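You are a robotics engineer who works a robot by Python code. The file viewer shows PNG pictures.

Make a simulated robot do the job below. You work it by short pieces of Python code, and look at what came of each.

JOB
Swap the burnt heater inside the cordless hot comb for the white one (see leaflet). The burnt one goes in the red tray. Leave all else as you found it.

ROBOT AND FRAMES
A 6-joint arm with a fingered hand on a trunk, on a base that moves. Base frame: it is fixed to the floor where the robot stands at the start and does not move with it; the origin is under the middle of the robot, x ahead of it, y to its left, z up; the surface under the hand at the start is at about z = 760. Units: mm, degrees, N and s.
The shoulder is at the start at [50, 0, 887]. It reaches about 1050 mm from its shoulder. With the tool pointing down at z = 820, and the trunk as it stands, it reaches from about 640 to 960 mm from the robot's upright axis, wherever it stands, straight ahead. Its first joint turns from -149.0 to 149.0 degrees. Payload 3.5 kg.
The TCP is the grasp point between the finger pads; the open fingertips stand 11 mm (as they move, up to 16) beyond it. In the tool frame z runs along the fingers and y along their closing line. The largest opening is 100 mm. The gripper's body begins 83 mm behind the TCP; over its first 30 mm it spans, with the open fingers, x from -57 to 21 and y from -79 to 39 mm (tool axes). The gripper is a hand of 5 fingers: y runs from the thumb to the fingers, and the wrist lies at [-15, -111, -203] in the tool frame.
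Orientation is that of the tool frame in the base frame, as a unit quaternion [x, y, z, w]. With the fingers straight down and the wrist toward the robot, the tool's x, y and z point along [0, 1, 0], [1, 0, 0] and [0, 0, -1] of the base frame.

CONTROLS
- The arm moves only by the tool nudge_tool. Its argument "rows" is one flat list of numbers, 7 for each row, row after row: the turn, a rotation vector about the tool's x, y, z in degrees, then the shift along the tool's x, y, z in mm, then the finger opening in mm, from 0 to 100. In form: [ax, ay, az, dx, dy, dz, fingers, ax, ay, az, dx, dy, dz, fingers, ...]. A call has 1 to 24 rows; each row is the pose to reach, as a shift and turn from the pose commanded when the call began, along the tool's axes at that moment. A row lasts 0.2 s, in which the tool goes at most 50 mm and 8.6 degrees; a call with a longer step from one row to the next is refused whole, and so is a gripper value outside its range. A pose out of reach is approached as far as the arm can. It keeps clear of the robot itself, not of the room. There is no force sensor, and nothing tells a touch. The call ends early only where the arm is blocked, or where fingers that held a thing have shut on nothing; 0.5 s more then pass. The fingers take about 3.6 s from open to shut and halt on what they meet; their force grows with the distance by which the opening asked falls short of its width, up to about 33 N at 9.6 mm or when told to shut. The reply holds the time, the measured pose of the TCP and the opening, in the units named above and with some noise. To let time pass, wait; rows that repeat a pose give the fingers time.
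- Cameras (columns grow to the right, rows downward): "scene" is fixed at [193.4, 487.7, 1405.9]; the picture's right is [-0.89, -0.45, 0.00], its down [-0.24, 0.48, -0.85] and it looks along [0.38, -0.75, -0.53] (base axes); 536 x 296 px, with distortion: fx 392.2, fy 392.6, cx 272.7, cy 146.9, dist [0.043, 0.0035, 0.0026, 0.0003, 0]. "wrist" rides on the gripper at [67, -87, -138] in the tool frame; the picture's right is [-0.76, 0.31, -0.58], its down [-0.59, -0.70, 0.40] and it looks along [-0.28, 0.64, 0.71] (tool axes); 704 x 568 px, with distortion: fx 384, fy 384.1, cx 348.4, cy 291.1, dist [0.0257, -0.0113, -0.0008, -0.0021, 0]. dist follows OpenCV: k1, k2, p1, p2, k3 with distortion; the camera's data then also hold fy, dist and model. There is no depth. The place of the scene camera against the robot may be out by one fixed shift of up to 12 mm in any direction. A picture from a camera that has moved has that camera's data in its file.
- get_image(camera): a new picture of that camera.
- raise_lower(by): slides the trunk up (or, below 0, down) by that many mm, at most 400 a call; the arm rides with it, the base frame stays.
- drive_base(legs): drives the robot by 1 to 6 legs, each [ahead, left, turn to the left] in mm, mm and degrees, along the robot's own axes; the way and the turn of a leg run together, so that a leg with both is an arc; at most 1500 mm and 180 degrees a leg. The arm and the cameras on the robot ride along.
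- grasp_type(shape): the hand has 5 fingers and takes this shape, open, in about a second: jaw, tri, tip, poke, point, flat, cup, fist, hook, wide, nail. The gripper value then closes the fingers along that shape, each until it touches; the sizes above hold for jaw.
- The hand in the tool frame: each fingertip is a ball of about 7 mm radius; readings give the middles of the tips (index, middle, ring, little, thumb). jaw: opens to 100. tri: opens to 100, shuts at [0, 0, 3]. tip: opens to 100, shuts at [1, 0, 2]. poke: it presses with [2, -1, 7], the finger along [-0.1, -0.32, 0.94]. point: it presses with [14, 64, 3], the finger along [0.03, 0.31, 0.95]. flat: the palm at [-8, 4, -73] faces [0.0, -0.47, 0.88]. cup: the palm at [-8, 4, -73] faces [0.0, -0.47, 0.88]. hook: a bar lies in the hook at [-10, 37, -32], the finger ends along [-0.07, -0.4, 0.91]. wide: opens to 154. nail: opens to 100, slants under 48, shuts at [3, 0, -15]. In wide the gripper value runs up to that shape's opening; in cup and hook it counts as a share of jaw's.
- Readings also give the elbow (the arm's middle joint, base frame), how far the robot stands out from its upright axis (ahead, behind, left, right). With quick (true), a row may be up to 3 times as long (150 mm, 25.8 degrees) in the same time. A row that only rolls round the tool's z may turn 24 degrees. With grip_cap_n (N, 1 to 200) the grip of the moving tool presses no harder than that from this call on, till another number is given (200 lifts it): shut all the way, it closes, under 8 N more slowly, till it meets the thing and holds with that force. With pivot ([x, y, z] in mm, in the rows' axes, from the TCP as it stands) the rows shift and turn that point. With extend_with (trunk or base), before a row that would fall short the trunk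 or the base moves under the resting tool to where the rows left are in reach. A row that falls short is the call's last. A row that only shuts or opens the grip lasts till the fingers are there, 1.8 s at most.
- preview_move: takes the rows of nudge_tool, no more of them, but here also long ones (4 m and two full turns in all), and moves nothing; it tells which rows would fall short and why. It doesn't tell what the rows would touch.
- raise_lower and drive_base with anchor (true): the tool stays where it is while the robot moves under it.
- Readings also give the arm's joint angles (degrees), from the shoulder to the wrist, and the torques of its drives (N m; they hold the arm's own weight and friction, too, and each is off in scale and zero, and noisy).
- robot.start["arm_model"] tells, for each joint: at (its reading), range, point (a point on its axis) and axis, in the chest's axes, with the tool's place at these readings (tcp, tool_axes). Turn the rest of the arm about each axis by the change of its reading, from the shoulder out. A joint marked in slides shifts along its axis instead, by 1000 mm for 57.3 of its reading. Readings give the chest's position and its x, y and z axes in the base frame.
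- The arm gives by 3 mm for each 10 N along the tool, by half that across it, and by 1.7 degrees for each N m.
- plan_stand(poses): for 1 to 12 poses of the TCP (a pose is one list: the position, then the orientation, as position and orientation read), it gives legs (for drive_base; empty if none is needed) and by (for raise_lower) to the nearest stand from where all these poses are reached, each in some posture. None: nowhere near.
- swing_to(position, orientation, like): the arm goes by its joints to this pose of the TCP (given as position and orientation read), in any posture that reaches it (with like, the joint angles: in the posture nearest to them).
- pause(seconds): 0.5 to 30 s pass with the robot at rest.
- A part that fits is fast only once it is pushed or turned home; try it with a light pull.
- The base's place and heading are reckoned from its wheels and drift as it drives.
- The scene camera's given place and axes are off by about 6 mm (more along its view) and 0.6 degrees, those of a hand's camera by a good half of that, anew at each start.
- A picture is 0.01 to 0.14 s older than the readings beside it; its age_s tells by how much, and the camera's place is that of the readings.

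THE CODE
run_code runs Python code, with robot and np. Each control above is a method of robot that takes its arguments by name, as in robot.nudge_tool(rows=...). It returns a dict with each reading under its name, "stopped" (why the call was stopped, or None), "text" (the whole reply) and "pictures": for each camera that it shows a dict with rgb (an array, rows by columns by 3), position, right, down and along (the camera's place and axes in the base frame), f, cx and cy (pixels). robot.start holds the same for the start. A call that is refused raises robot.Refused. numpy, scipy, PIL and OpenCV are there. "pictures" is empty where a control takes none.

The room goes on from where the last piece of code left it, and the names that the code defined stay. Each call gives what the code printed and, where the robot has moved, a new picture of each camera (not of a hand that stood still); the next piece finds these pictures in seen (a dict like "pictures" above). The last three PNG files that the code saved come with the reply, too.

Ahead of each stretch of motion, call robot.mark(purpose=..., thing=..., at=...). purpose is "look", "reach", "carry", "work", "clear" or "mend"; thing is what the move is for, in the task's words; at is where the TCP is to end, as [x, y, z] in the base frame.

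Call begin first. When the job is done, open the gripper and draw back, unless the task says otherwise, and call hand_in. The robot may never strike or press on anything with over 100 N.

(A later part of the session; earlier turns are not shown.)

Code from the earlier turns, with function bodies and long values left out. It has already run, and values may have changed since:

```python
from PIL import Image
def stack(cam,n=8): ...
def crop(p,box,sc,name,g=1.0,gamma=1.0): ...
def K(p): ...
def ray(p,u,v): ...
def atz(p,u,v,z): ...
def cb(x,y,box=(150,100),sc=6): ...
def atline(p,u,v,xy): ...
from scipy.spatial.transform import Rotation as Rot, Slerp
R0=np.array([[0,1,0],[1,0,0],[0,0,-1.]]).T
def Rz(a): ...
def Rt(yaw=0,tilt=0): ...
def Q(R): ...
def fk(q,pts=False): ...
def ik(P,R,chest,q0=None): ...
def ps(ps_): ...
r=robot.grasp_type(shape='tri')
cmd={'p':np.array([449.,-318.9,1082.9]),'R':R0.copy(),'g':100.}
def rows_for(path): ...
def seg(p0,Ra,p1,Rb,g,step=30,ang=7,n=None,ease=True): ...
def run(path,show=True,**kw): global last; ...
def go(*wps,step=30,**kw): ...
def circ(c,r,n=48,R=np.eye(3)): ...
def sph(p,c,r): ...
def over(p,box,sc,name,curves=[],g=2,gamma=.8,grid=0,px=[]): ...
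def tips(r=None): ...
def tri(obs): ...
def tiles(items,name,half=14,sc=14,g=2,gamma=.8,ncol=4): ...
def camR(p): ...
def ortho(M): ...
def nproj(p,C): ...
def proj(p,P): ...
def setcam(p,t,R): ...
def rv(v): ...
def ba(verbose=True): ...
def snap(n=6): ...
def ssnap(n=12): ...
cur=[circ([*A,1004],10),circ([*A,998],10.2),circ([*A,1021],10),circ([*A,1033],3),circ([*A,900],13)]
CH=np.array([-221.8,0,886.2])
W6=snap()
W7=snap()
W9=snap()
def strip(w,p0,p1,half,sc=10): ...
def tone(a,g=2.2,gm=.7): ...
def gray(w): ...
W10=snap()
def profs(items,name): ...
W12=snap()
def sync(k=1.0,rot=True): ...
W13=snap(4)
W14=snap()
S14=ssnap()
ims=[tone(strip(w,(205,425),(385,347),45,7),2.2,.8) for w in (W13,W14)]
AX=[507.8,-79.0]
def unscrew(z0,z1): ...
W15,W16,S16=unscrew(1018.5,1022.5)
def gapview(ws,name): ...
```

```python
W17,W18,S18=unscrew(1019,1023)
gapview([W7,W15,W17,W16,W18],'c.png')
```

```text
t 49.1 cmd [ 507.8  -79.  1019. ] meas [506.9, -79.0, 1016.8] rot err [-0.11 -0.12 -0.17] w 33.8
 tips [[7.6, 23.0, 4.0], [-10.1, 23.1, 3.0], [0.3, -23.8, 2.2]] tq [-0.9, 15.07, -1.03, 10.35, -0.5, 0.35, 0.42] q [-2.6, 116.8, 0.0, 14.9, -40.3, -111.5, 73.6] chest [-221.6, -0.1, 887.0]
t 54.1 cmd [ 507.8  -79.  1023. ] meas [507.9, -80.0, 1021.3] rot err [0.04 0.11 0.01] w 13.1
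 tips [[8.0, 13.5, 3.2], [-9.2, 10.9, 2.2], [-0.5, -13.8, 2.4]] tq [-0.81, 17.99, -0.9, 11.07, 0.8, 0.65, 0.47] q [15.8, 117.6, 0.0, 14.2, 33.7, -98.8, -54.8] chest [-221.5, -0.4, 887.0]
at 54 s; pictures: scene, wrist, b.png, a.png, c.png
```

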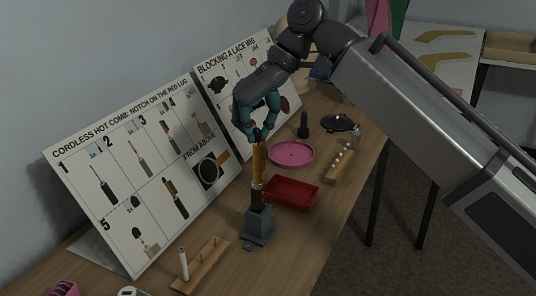

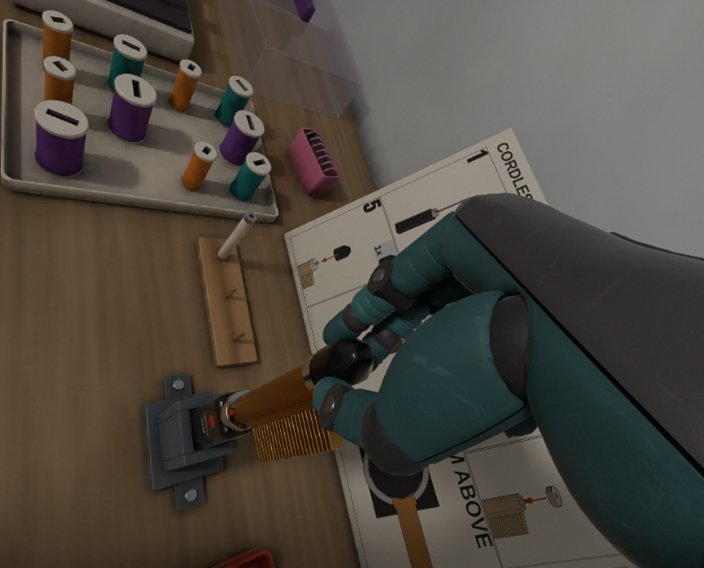

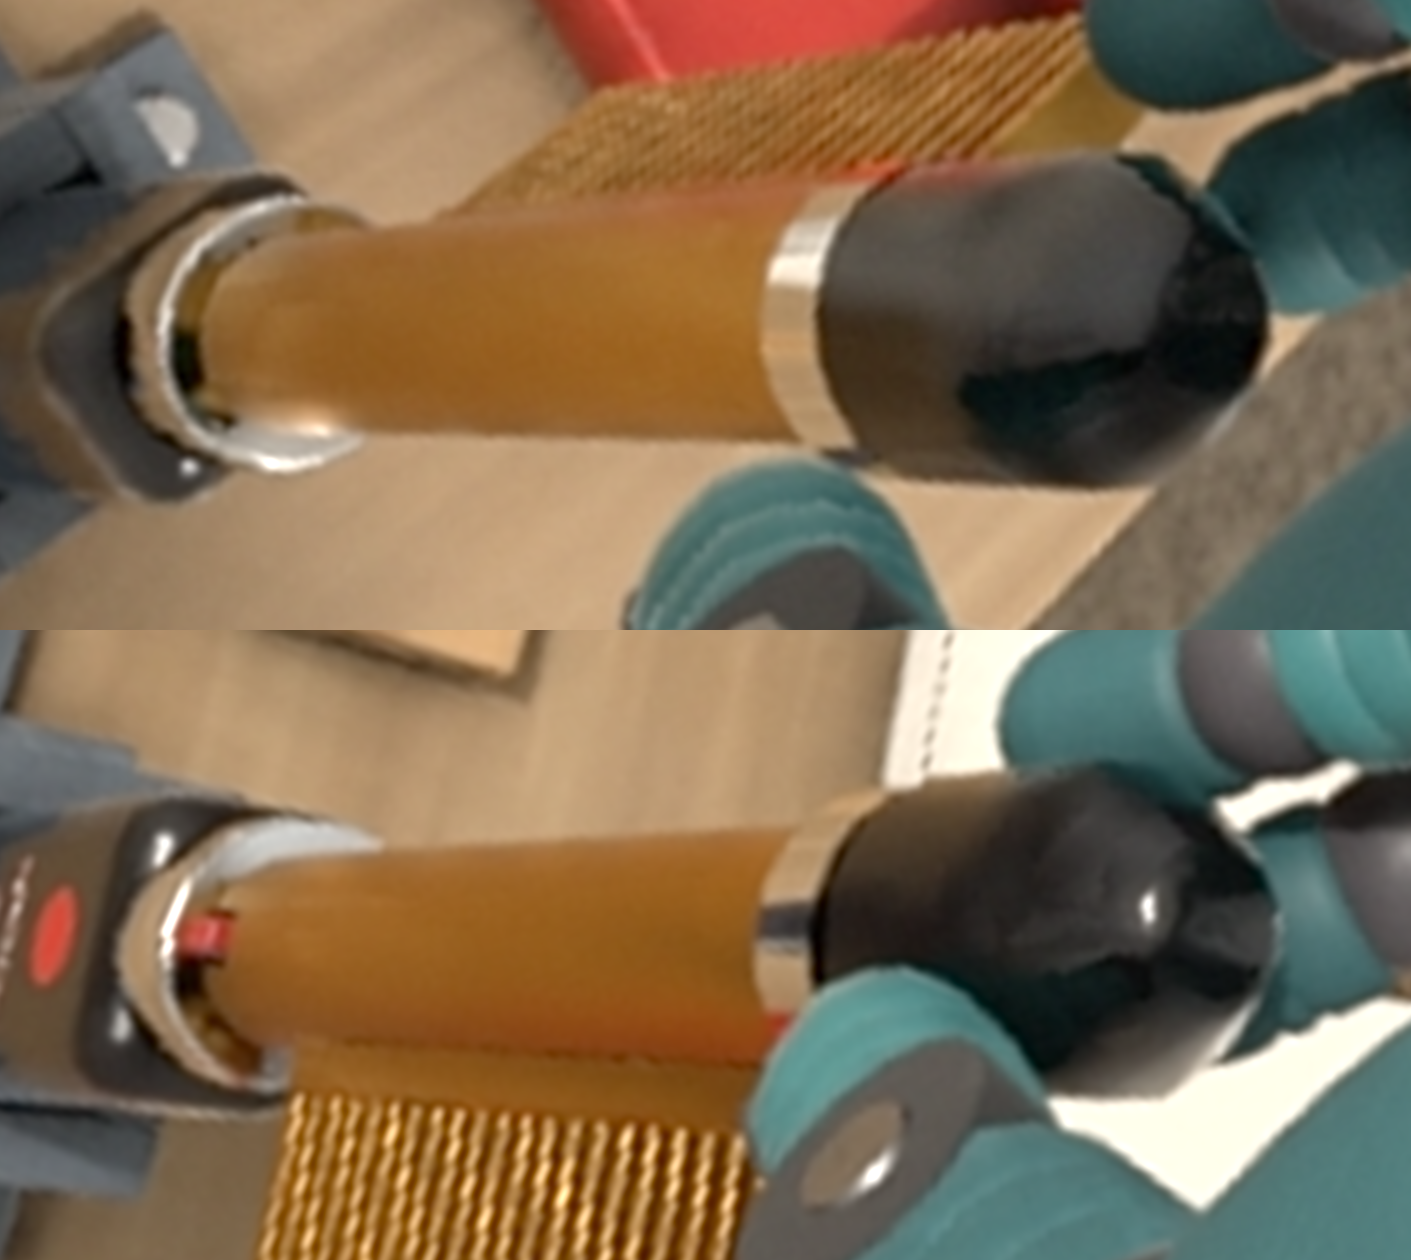

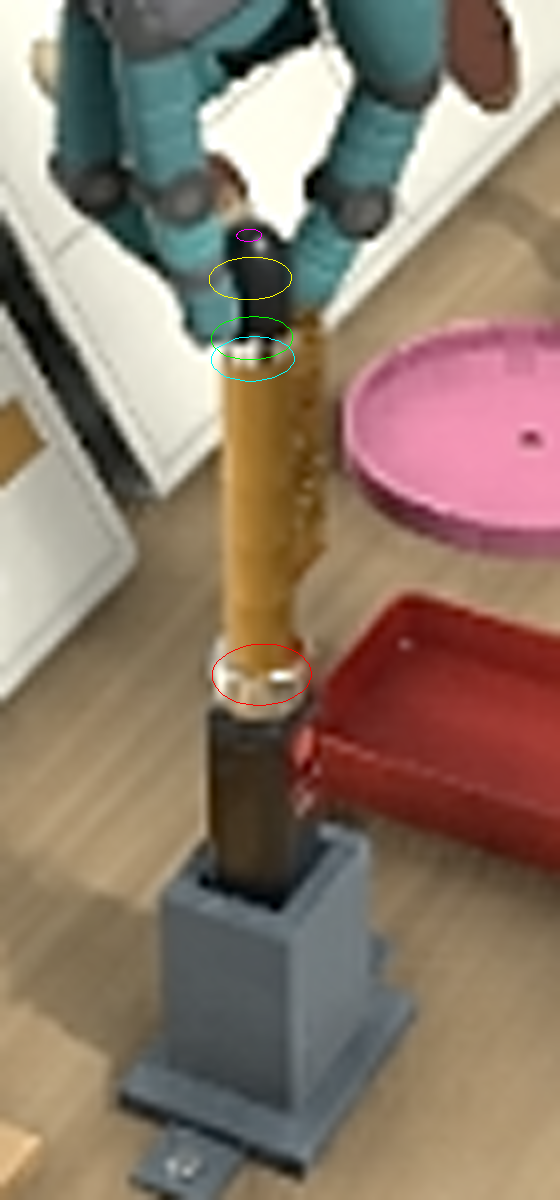

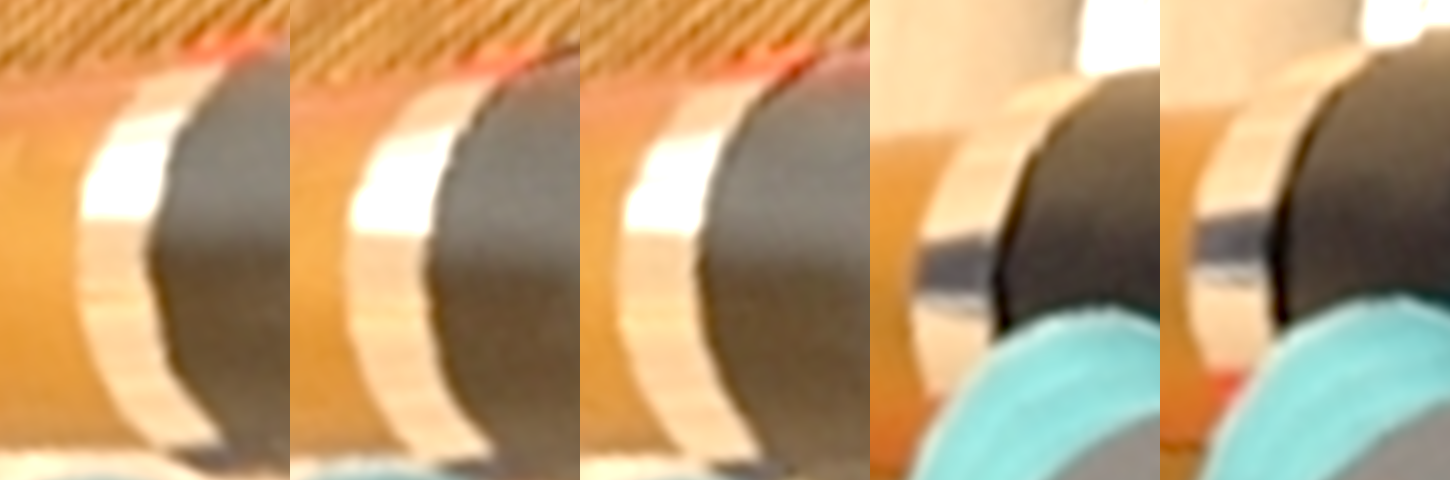

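```python
W19,W20,S20=unscrew(1019.5,1023.5)
gapview([W17,W19,W16,W18,W20],'c.png')
```

```text
t 57.5 cmd [ 507.8  -79.  1019.5] meas [508.0, -78.5, 1018.7] rot err [ 0.12 -0.34  0.18] w 33.8
 tips [[8.2, 22.5, 3.7], [-9.1, 22.3, 4.4], [-0.1, -24.2, 2.7]] tq [-0.83, 15.42, -1.0, 8.86, -0.48, 0.4, 0.42] q [-2.6, 116.9, 0.0, 14.9, -40.0, -111.2, 73.6] chest [-221.5, 0.0, 887.0]
t 62.4 cmd [ 507.8  -79.  1023.5] meas [507.6, -81.5, 1022.4] rot err [0.04 0.11 0.12] w 12.7
 tips [[8.6, 12.9, 2.5], [-9.5, 11.4, 3.4], [0.6, -14.6, 3.0]] tq [-0.03, 17.31, -1.04, 11.33, 0.92, 0.74, 0.49] q [15.9, 117.7, 0.0, 14.2, 33.9, -99.0, -54.9] chest [-221.5, -0.4, 887.0]
at 62 s; pictures: scene, wrist, b.png, a.png, c.png
```

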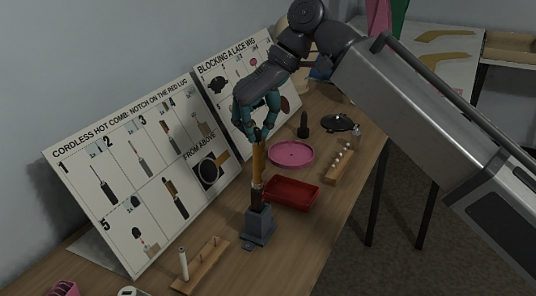

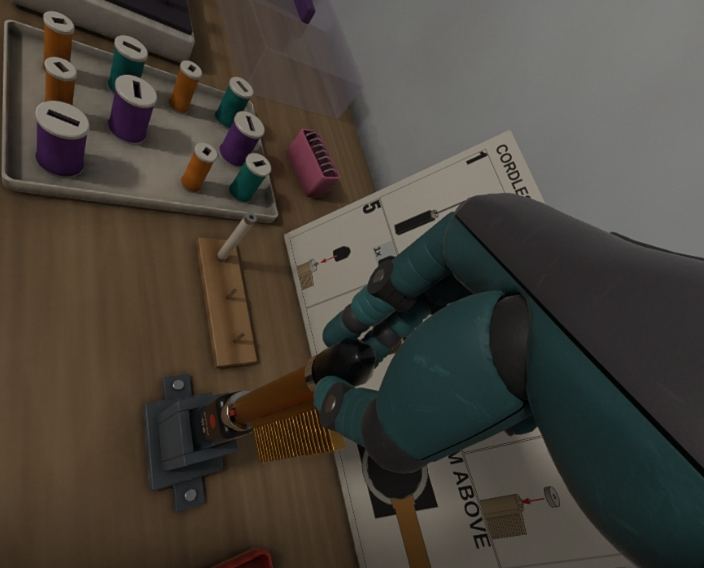

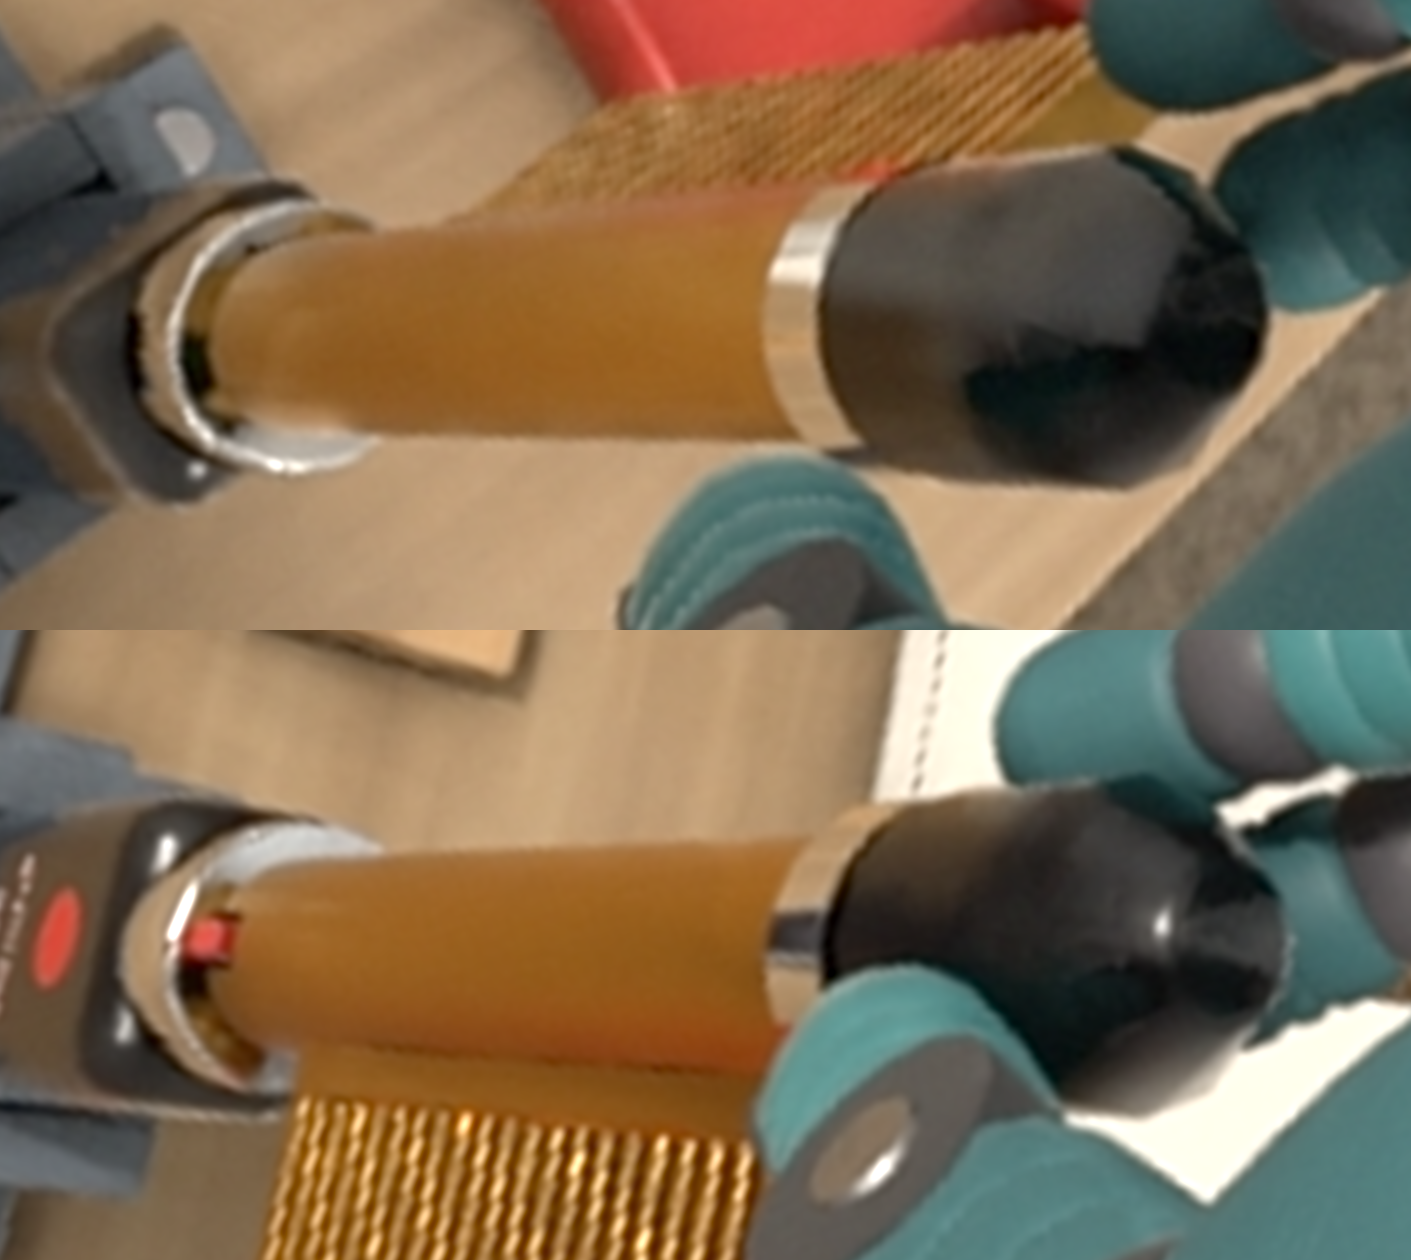

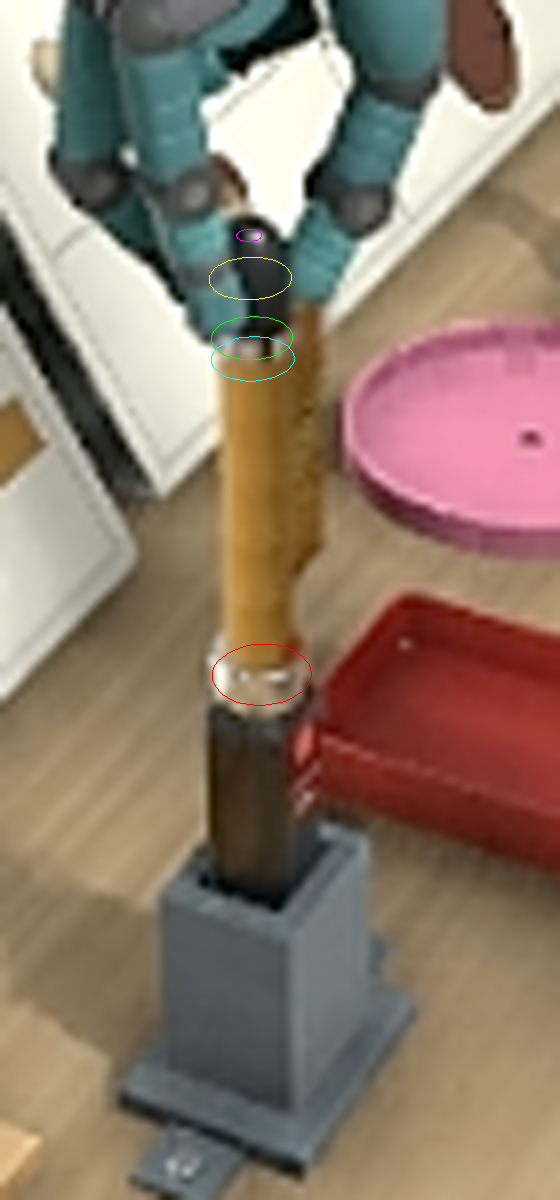

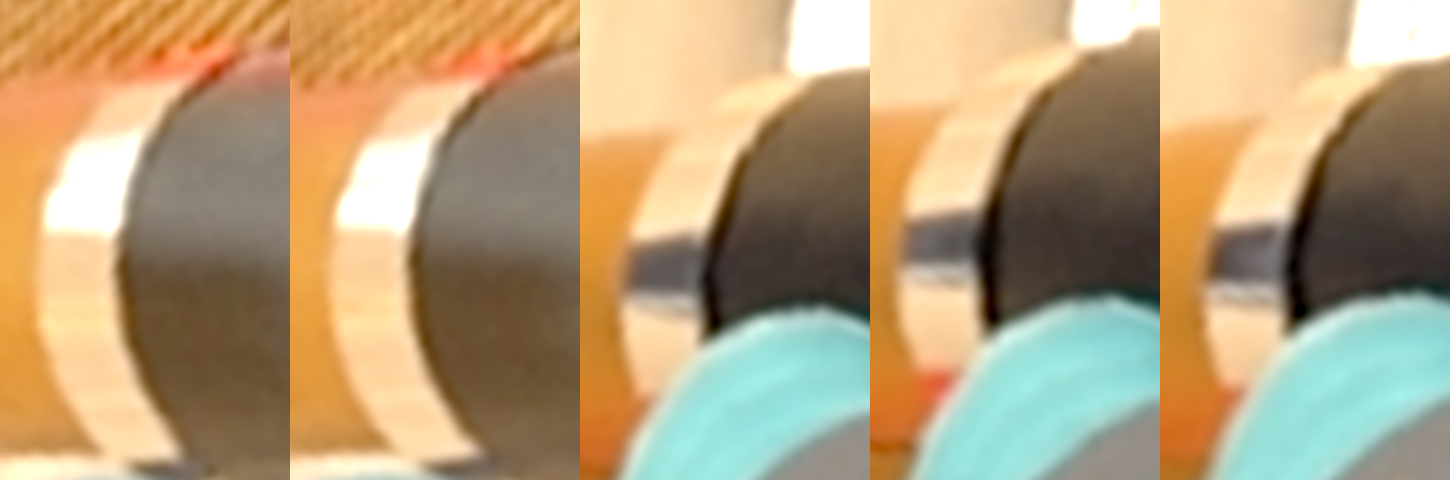

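```python
W21,W22,S22=unscrew(1019.7,1023.7)
gapview([W19,W21,W18,W20,W22],'c.png')
```

```text
t 65.8 cmd [ 507.8  -79.  1019.7] meas [508.4, -79.8, 1018.5] rot err [-0.34 -0.35  0.06] w 35.2
 tips [[8.4, 22.5, 4.3], [-8.0, 23.2, 3.5], [-0.5, -25.1, 1.4]] tq [-0.44, 15.83, -1.16, 9.16, -0.47, 0.42, 0.41] q [-2.7, 116.8, 0.0, 14.9, -40.5, -111.2, 73.6] chest [-221.5, 0.0, 887.0]
t 70.8 cmd [ 507.8  -79.  1023.7] meas [508.1, -82.3, 1019.9] rot err [ 0.14 -0.29  0.23] w 11.6
 tips [[7.4, 10.0, 2.9], [-9.1, 10.4, 2.8], [-1.6, -14.4, 1.7]] tq [-0.02, 17.09, -1.08, 11.0, 0.83, 0.66, 0.44] q [16.0, 117.6, 0.0, 14.2, 34.1, -98.8, -55.2] chest [-221.5, -0.4, 887.0]
at 71 s; pictures: scene, wrist, b.png, a.png, c.png
```

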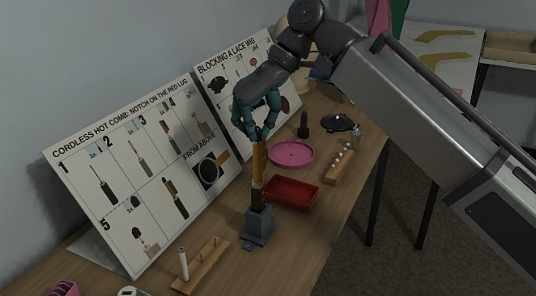

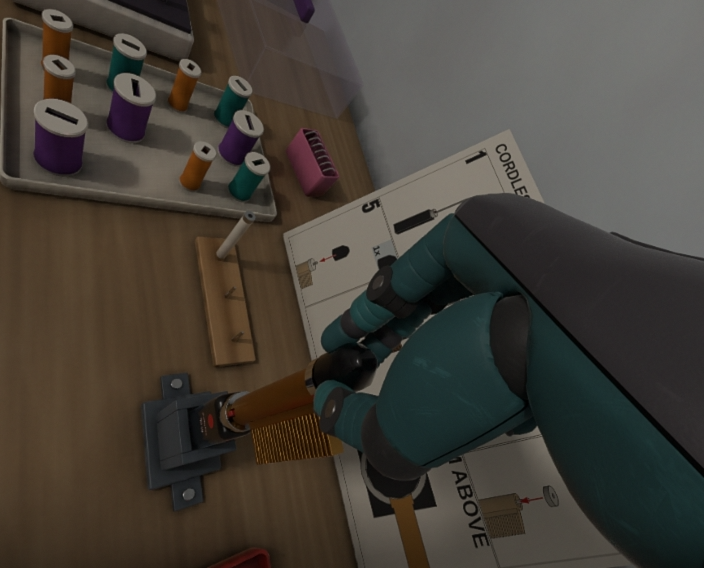

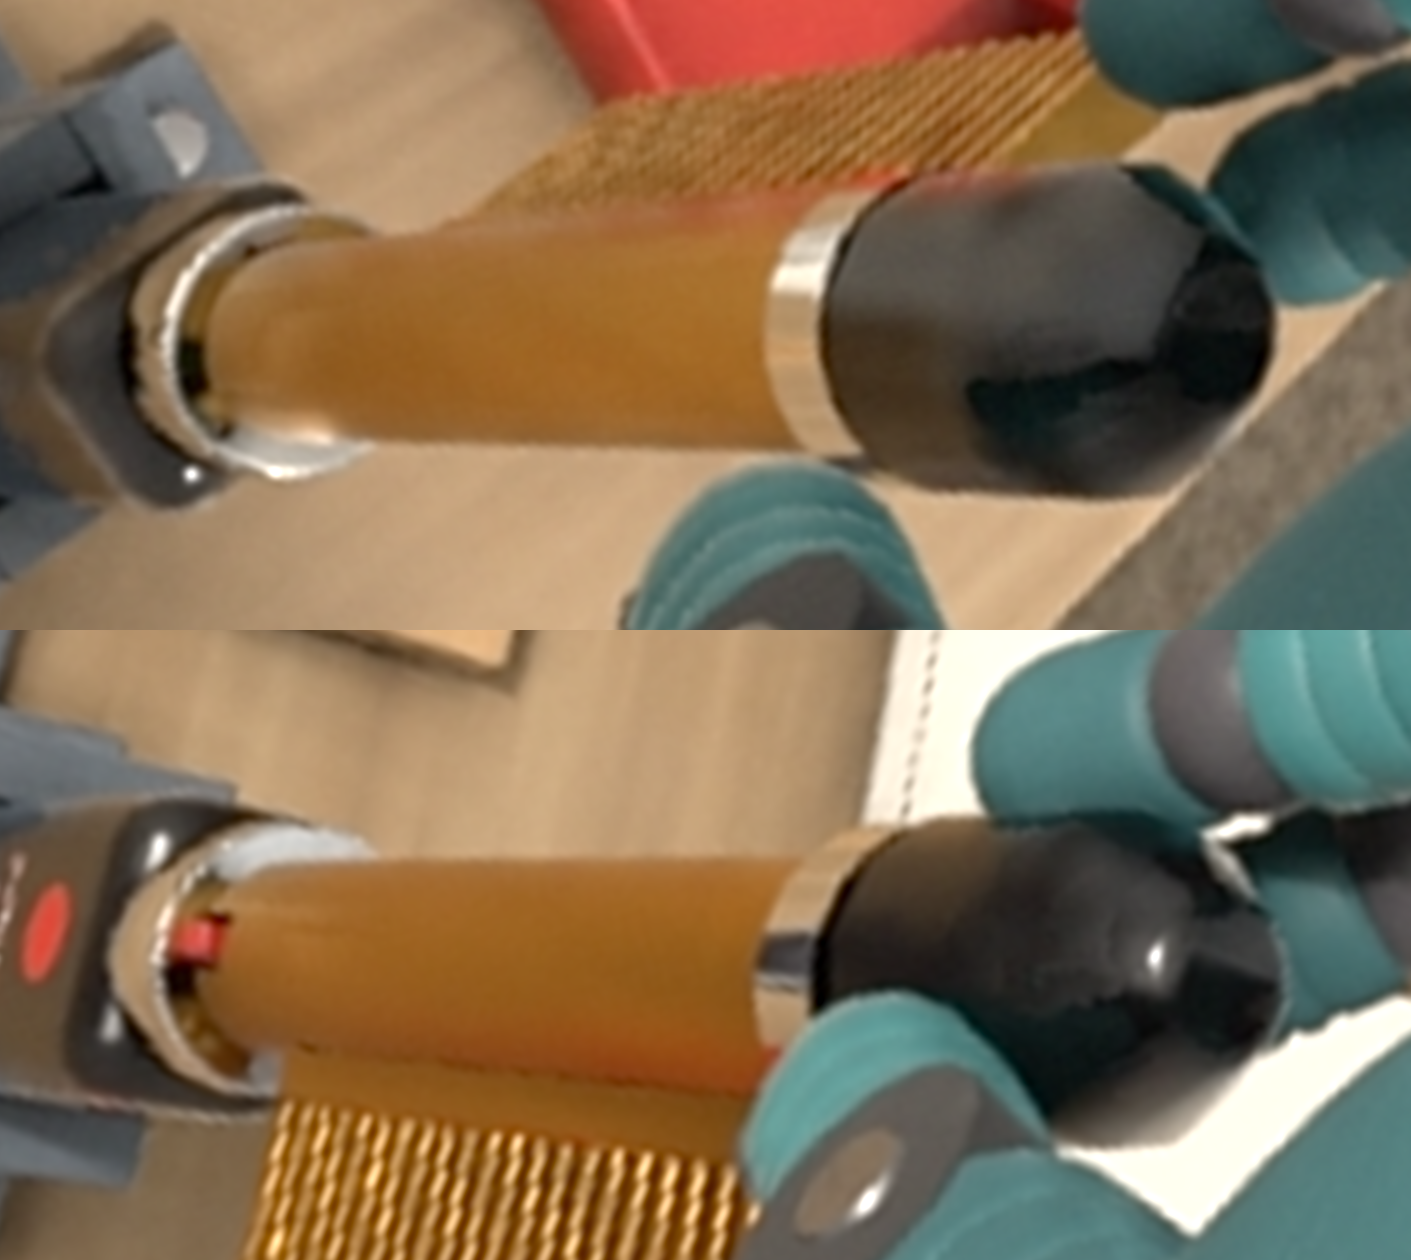

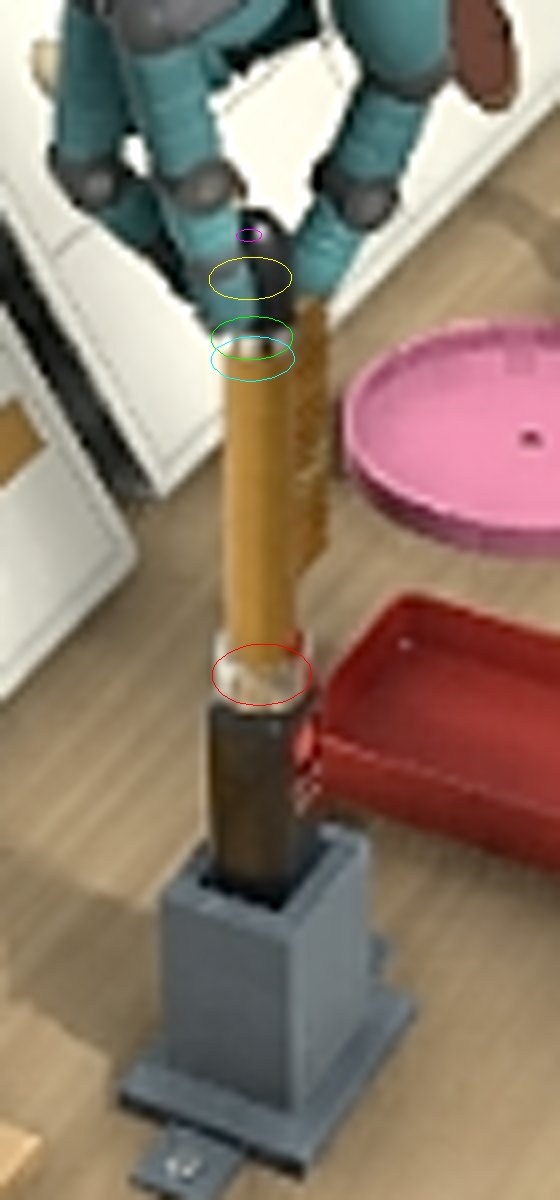

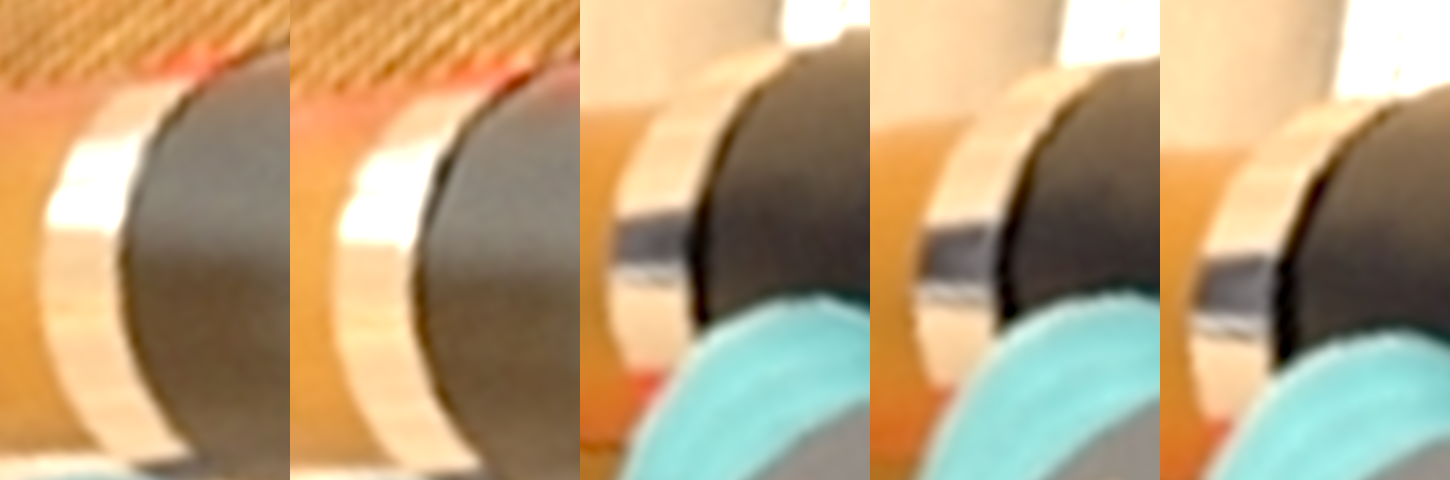

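```python
AX=[507.7,-78.2]
W23,W24,S24=unscrew(1020,1024)
gapview([W21,W23,W20,W22,W24],'c.png')
```

```text
t 74.3 cmd [ 507.7  -78.2 1020. ] meas [508.1, -79.1, 1019.3] rot err [-0.23 -0.23 -0.05] w 31.1
 tips [[8.8, 23.6, 4.0], [-9.6, 22.2, 4.5], [-0.5, -23.7, 3.2]] tq [-0.16, 15.23, -0.98, 9.97, -0.48, 0.33, 0.42] q [-2.8, 116.9, 0.0, 14.9, -40.6, -111.4, 73.7] chest [-221.6, 0.0, 887.0]
t 78.7 cmd [ 507.7  -78.2 1024. ] meas [507.3, -79.0, 1020.9] rot err [ 0.07 -0.15  0.23] w 10.6
 tips [[7.6, 10.2, 2.8], [-9.0, 12.4, 4.2], [0.2, -14.8, 3.1]] tq [-0.28, 17.51, -1.16, 11.87, 0.95, 0.76, 0.49] q [15.8, 117.7, 0.0, 14.1, 33.9, -98.8, -55.0] chest [-221.4, -0.4, 886.9]
at 79 s; pictures: scene, wrist, b.png, a.png, c.png
```

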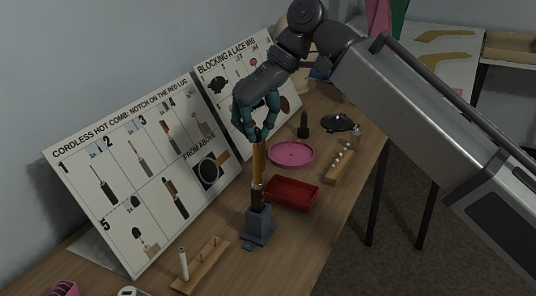

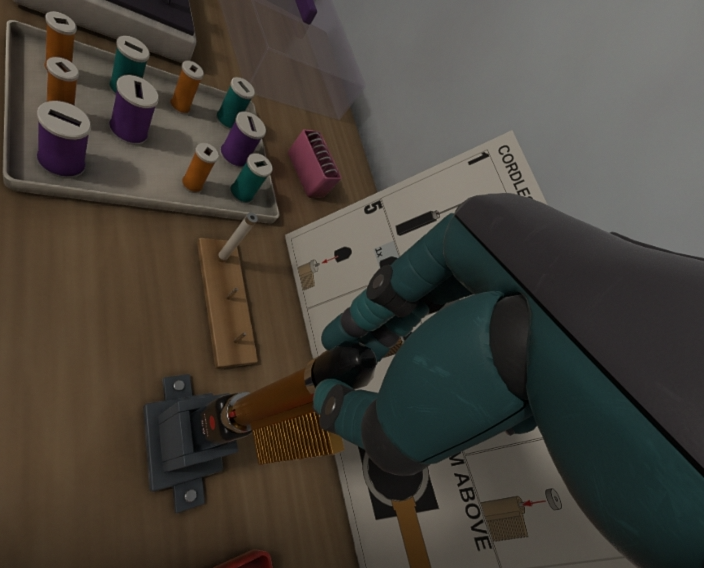

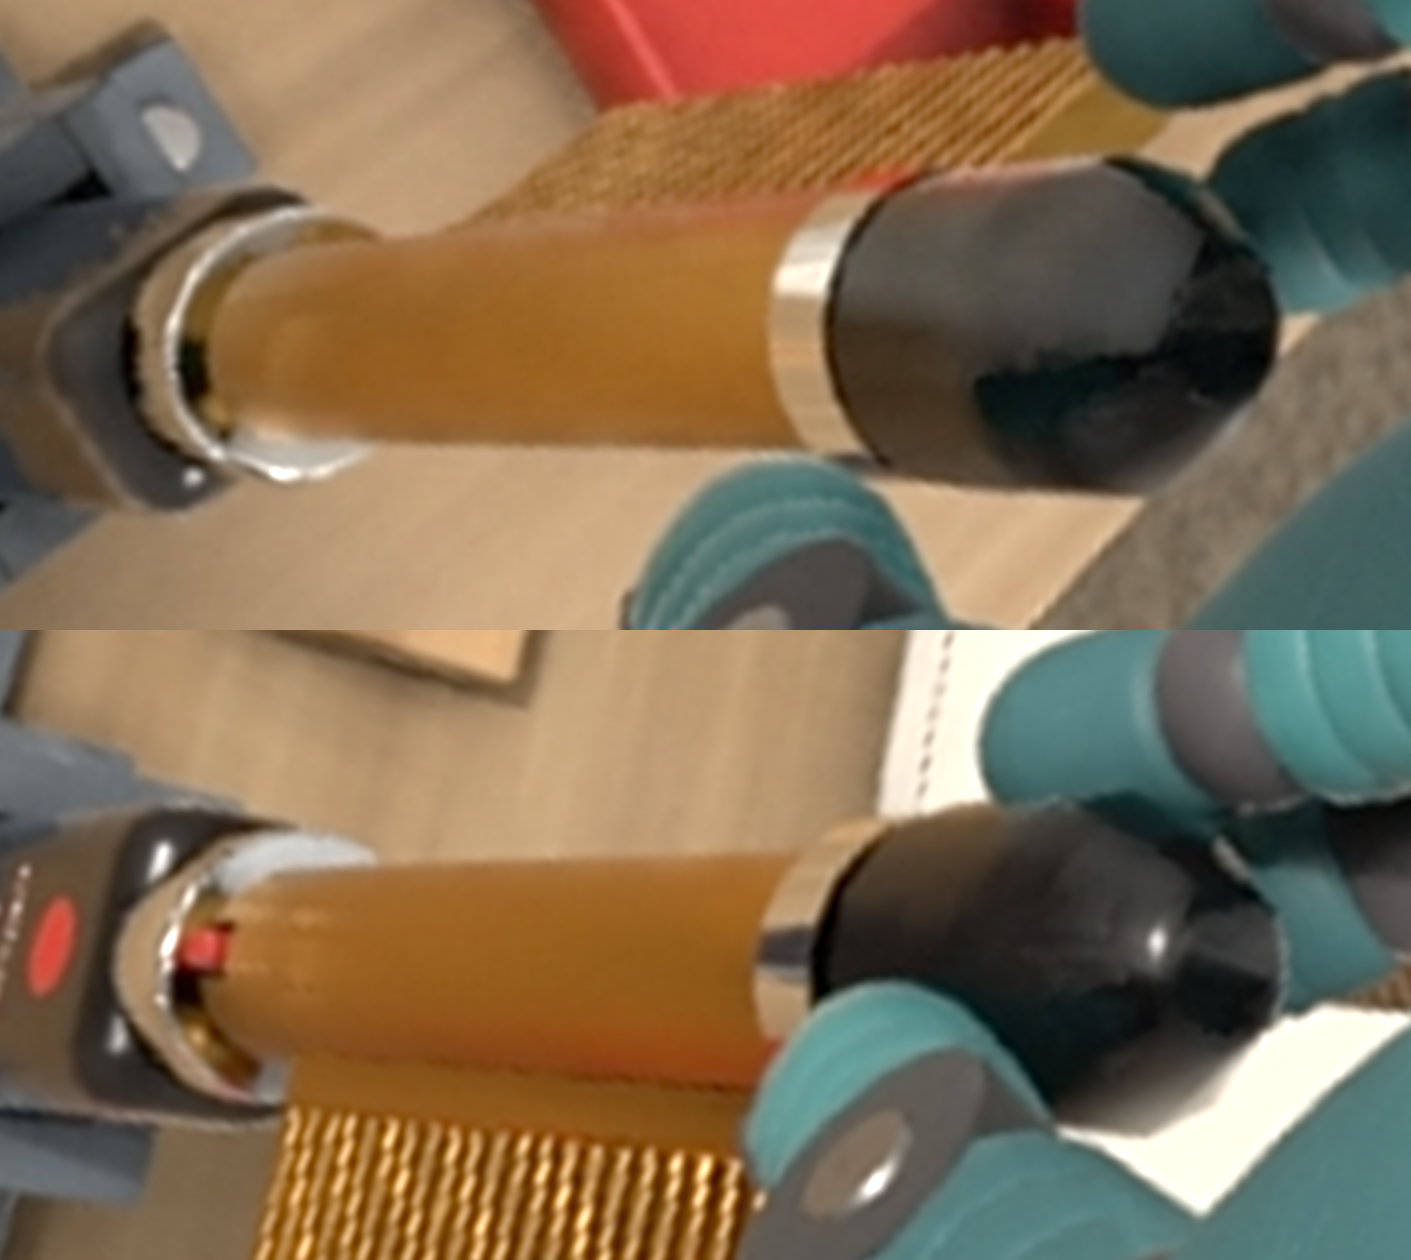

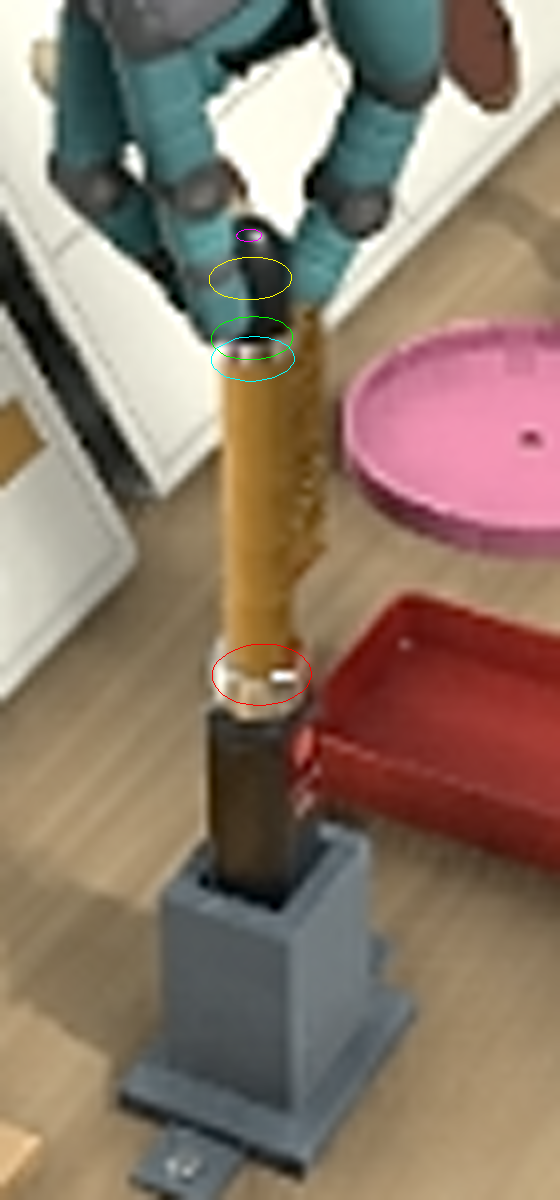

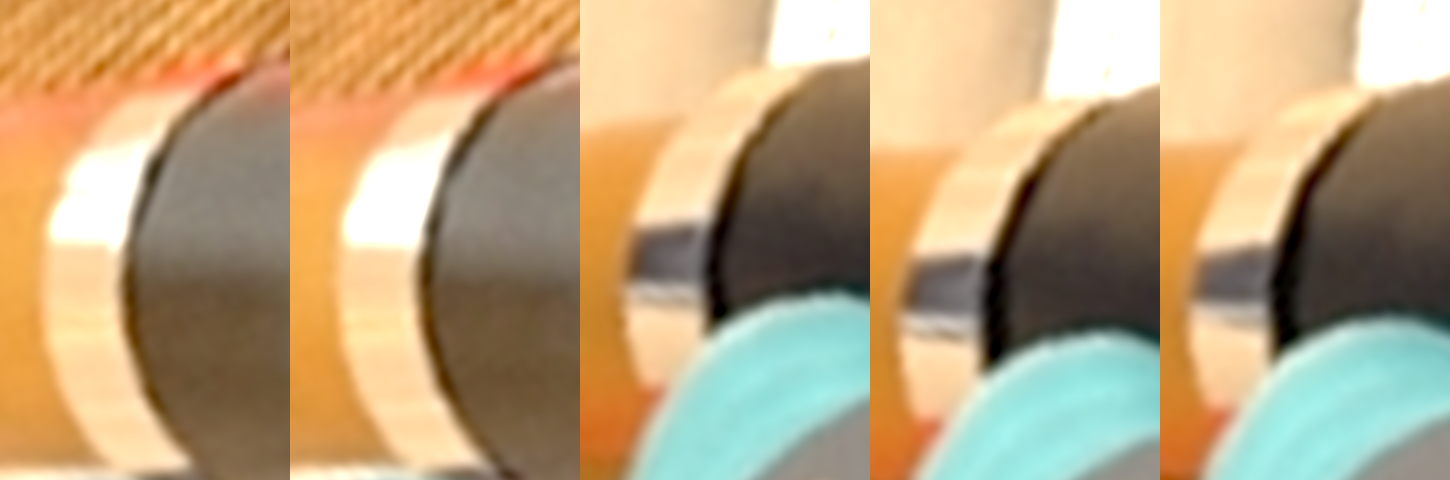

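```python
for yaw in (55,60,70,80,90,100,110,120,-100,-110,-120,-130):
    path=seg(cmd['p'],cmd['R'],cmd['p'],Rt(yaw),0,n=max(1,int(abs(yaw-50)/10)),ease=False)
    print(yaw,robot.preview_move(rows=rows_for(path))['text'].split('\n')[0])
for dz in (200,300):
  for p,R in [([507,-79,1020],Rt(y)) for y in (-130,-120,-110,90,100,110,120)]+[([567,57,778],R0),([480,60,775],R0),([507,-79,1130],R0),([507,-79,950],Rt(-30,90)),([507,-79,950],Rt(30,-90)),([495,-228,772],Rt(65))]:
    print(dz,p,ik(np.array(p),R,CH+[0,0,dz],[9,100,0,11,5,-60,-8]).round(1))
```

```text
55 would fall short: row 1 (row 1: the arm would meet the robot's body; short by 0.0 mm and 5.0 degrees; the last pose is in reach with the trunk moved by 250.0 mm; with extend_with the robot looks for a place from which the rows are in reach)
60 would fall short: row 1 (row 1: the arm would meet the robot's body; short by 0.0 mm and 10.0 degrees; the last pose is in reach with the trunk moved by 300.0 mm; with extend_with the robot looks for a place from which the rows are in reach)
70 would fall short: row 1, 2 (row 1: the arm would meet the robot's body; short by 0.0 mm and 10.0 degrees; no clear posture reaches the last pose from here; it does with the base -71.0 mm ahead and -71.0 to the left and the trunk moved by 300.0; it does with the tool turned by [-10.0, -28.0, 0.0] degrees about the base axes; with extend_with the robot looks for a place from which the rows are in reach)
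80 would fall short: row 1, 2, 3 (row 1: the arm would meet the robot's body; short by 0.0 mm and 10.0 degrees; no clear posture reaches the last pose from here; it does with the base 0.0 mm ahead and -200.0 to the left and the trunk moved by 300.0; it does with the tool turned by [-5.0, -30.0, 0.0] degrees about the base axes; with extend_with the robot looks for a place from which the rows are in reach)
90 would fall short: row 1, 2, 3, 4 (row 1: the arm would meet the robot's body; short by 0.0 mm and 10.0 degrees; no clear posture reaches the last pose from here; it does with the base 0.0 mm ahead and 100.0 to the left and the trunk moved by 300.0; it does with the tool turned by [0.0, -30.0, 0.0] degrees about the base axes; with extend_with the robot looks for a place from which the rows are in reach)
100 would fall short: row 1, 2, 3, 4, 5 (row 1: the arm would meet the robot's body; short by 0.0 mm and 10.0 degrees; the last pose is in reach with the trunk moved by 300.0 mm; with extend_with the robot looks for a place from which the rows are in reach)
110 would fall short: row 1, 2, 3, 4, 5, 6 (row 1: the arm would meet the robot's body; short by 0.0 mm and 10.0 degrees; the last pose is in reach with the trunk moved by 250.0 mm; with extend_with the robot looks for a place from which the rows are in reach)
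120 would fall short: row 1, 2, 3, 4, 5, 6, 7 (row 1: the arm would meet the robot's body; short by 0.0 mm and 10.0 degrees; no clear posture reaches the last pose from here; it does with the base 0.0 mm ahead and -100.0 to the left and the trunk moved by 300.0; it does with the tool turned by [-8.0, -29.0, 0.0] degrees about the base axes; with extend_with the robot looks for a place from which the rows are in reach)
-100 would fall short: row 15 (row 15: joint 5 at its end (1 is at the shoulder); short by 2.0 mm and 5.0 degrees; the last pose is in reach with the trunk moved by 50.0 mm; with extend_with the robot looks for a place from which the rows are in reach)
-110 would fall short: row 15, 16 (row 15: joint 5 at its end (1 is at the shoulder); short by 2.0 mm and 5.0 degrees; the last pose is in reach with the trunk moved by 150.0 mm; with extend_with the robot looks for a place from which the rows are in reach)
-120 would fall short: row 15, 16, 17 (row 15: joint 5 at its end (1 is at the shoulder); short by 2.0 mm and 5.0 degrees; the last pose is in reach with the trunk moved by 250.0 mm; with extend_with the robot looks for a place from which the rows are in reach)
-130 would fall short: row 15, 16, 17, 18 (row 15: joint 5 at its end (1 is at the shoulder); short by 2.0 mm and 5.0 degrees; no clear posture reaches the last pose from here; it does with the base 71.0 mm ahead and 71.0 to the left and the trunk moved by 300.0; it does with the tool turned by [3.0, -30.0, 0.0] degrees about the base axes; with extend_with the robot looks for a place from which the rows are in reach)
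200 [507, -79, 1020] [  -1.2  100.5    0.    15.5  -32.4 -122.3  118.9]
200 [507, -79, 1020] [  -2.   100.8   -0.    14.6  -35.1 -117.5  110. ]
200 [507, -79, 1020] [  -2.5  101.    -0.    13.5  -36.9 -112.2  101.5]
200 [507, -79, 1020] [  15.4  100.8   -0.    14.4   37.6 -107.8  -95.8]
200 [507, -79, 1020] [  14.6  100.5    0.    15.4   36.5 -113.1 -103.7]
200 [507, -79, 1020] [  13.7  100.3   -0.    16.3   34.6 -118.1 -111.9]
200 [507, -79, 1020] [  12.7  100.1   -0.    17.    31.8 -122.8 -120.6]
200 [567, 57, 778] [ -3.8  80.5  -0.    9.   -3.3 -43.6   5.5]
200 [480, 60, 775] [ -4.8  78.7  -0.    4.2  -4.3 -41.9   7. ]
200 [507, -79, 1130] [  9.4 113.2  -0.    8.3   5.8 -76.7  -8.9]
200 [507, -79, 950] [ 22.5  73.8   0.    3.5 105.4 -47.7 -22.2]
200 [507, -79, 950] [  -4.9   75.9   -0.     1.  -114.8  -31.    28.3]
200 [495, -228, 772] [ 27.9  81.2   0.   14.   37.1 -84.7 -97.7]
300 [507, -79, 1020] [  -1.2   92.9   -0.    14.9  -30.2 -115.8  123.4]
300 [507, -79, 1020] [  -2.    92.9   -0.    13.9  -33.2 -111.   114.8]
300 [507, -79, 1020] [  -2.5   93.    -0.    12.8  -35.3 -105.7  106.5]
300 [507, -79, 1020] [  15.4   92.9    0.    13.7   36.3 -101.5 -100.6]
300 [507, -79, 1020] [  14.6   92.9    0.    14.7   34.9 -106.9 -108.4]
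300 [507, -79, 1020] [  13.7   92.8    0.    15.6   32.6 -111.9 -116.5]
300 [507, -79, 1020] [  12.7   92.8    0.    16.4   29.6 -116.5 -124.9]
300 [567, 57, 778] [ -3.8  71.9  -0.   10.4  -4.  -35.    6.3]
300 [480, 60, 775] [ -4.8  69.   -0.    5.8  -5.4 -32.2   8.4]
300 [507, -79, 1130] [  9.4 104.3  -0.    6.5   6.1 -67.8  -9.9]
300 [507, -79, 950] [ 22.5  64.2  -0.    5.6 113.2 -50.9 -34.1]
300 [507, -79, 950] [  -4.9   65.4   -0.     2.9 -128.3  -36.6   44.5]
300 [495, -228, 772] [  27.9   73.6    0.    15.3   37.8  -78.6 -102.3]
at 79 s; pictures: scene, wrist
```

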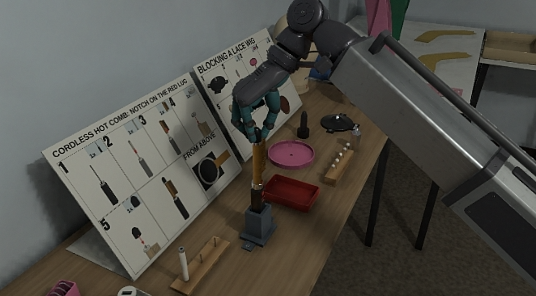

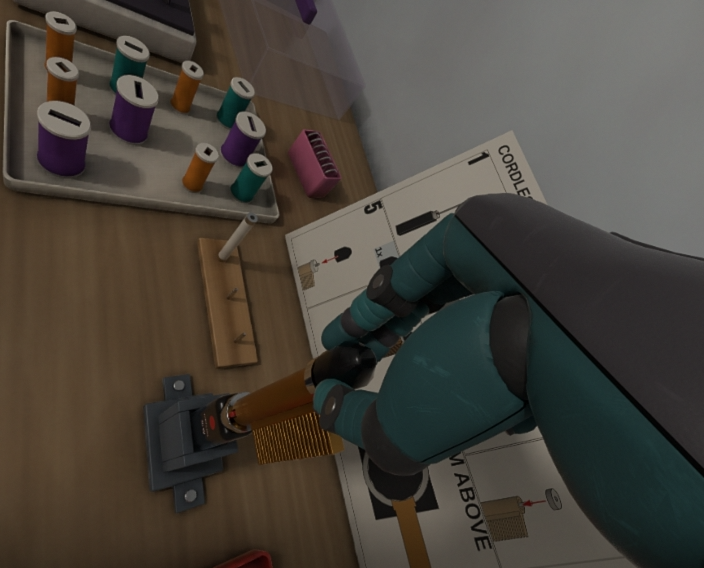

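```python
robot.mark(purpose='reach',thing='cap of the hot comb',at=[507.7,-78.5,1020.5])
go(dict(g=36),dict(p=AX+[1046],R=Rt(-70),n=8,ease=False))
r=robot.raise_lower(by=322,anchor=True); print(r['text']); last=r
for yaw in (115,-130):
    path=seg(cmd['p'],cmd['R'],AX+[1021],Rt(-60),36,n=1)+seg(AX+[1021],Rt(-60),AX+[1021],Rt(yaw),36,n=14 if yaw<0 else 22,ease=False)
    print(yaw,robot.preview_move(rows=rows_for(path))['text'])
```

```text
Traceback (most recent call last):
  File "code33", line 3, in <module>
    go(dict(g=36),dict(p=AX+[1046],R=Rt(-70),n=8,ease=False))
    ~~^^^^^^^^^^^^^^^^^^^^^^^^^^^^^^^^^^^^^^^^^^^^^^^^^^^^^^^
  File "code7", line 40, in go
    return run(path,**kw)
  File "code7", line 25, in run
    r=robot.nudge_tool(rows=rows_for(part),**kw); last=r
Refused: row 2 steps farther than a row can; nothing moved
at 79 s; pictures: scene, wrist
```

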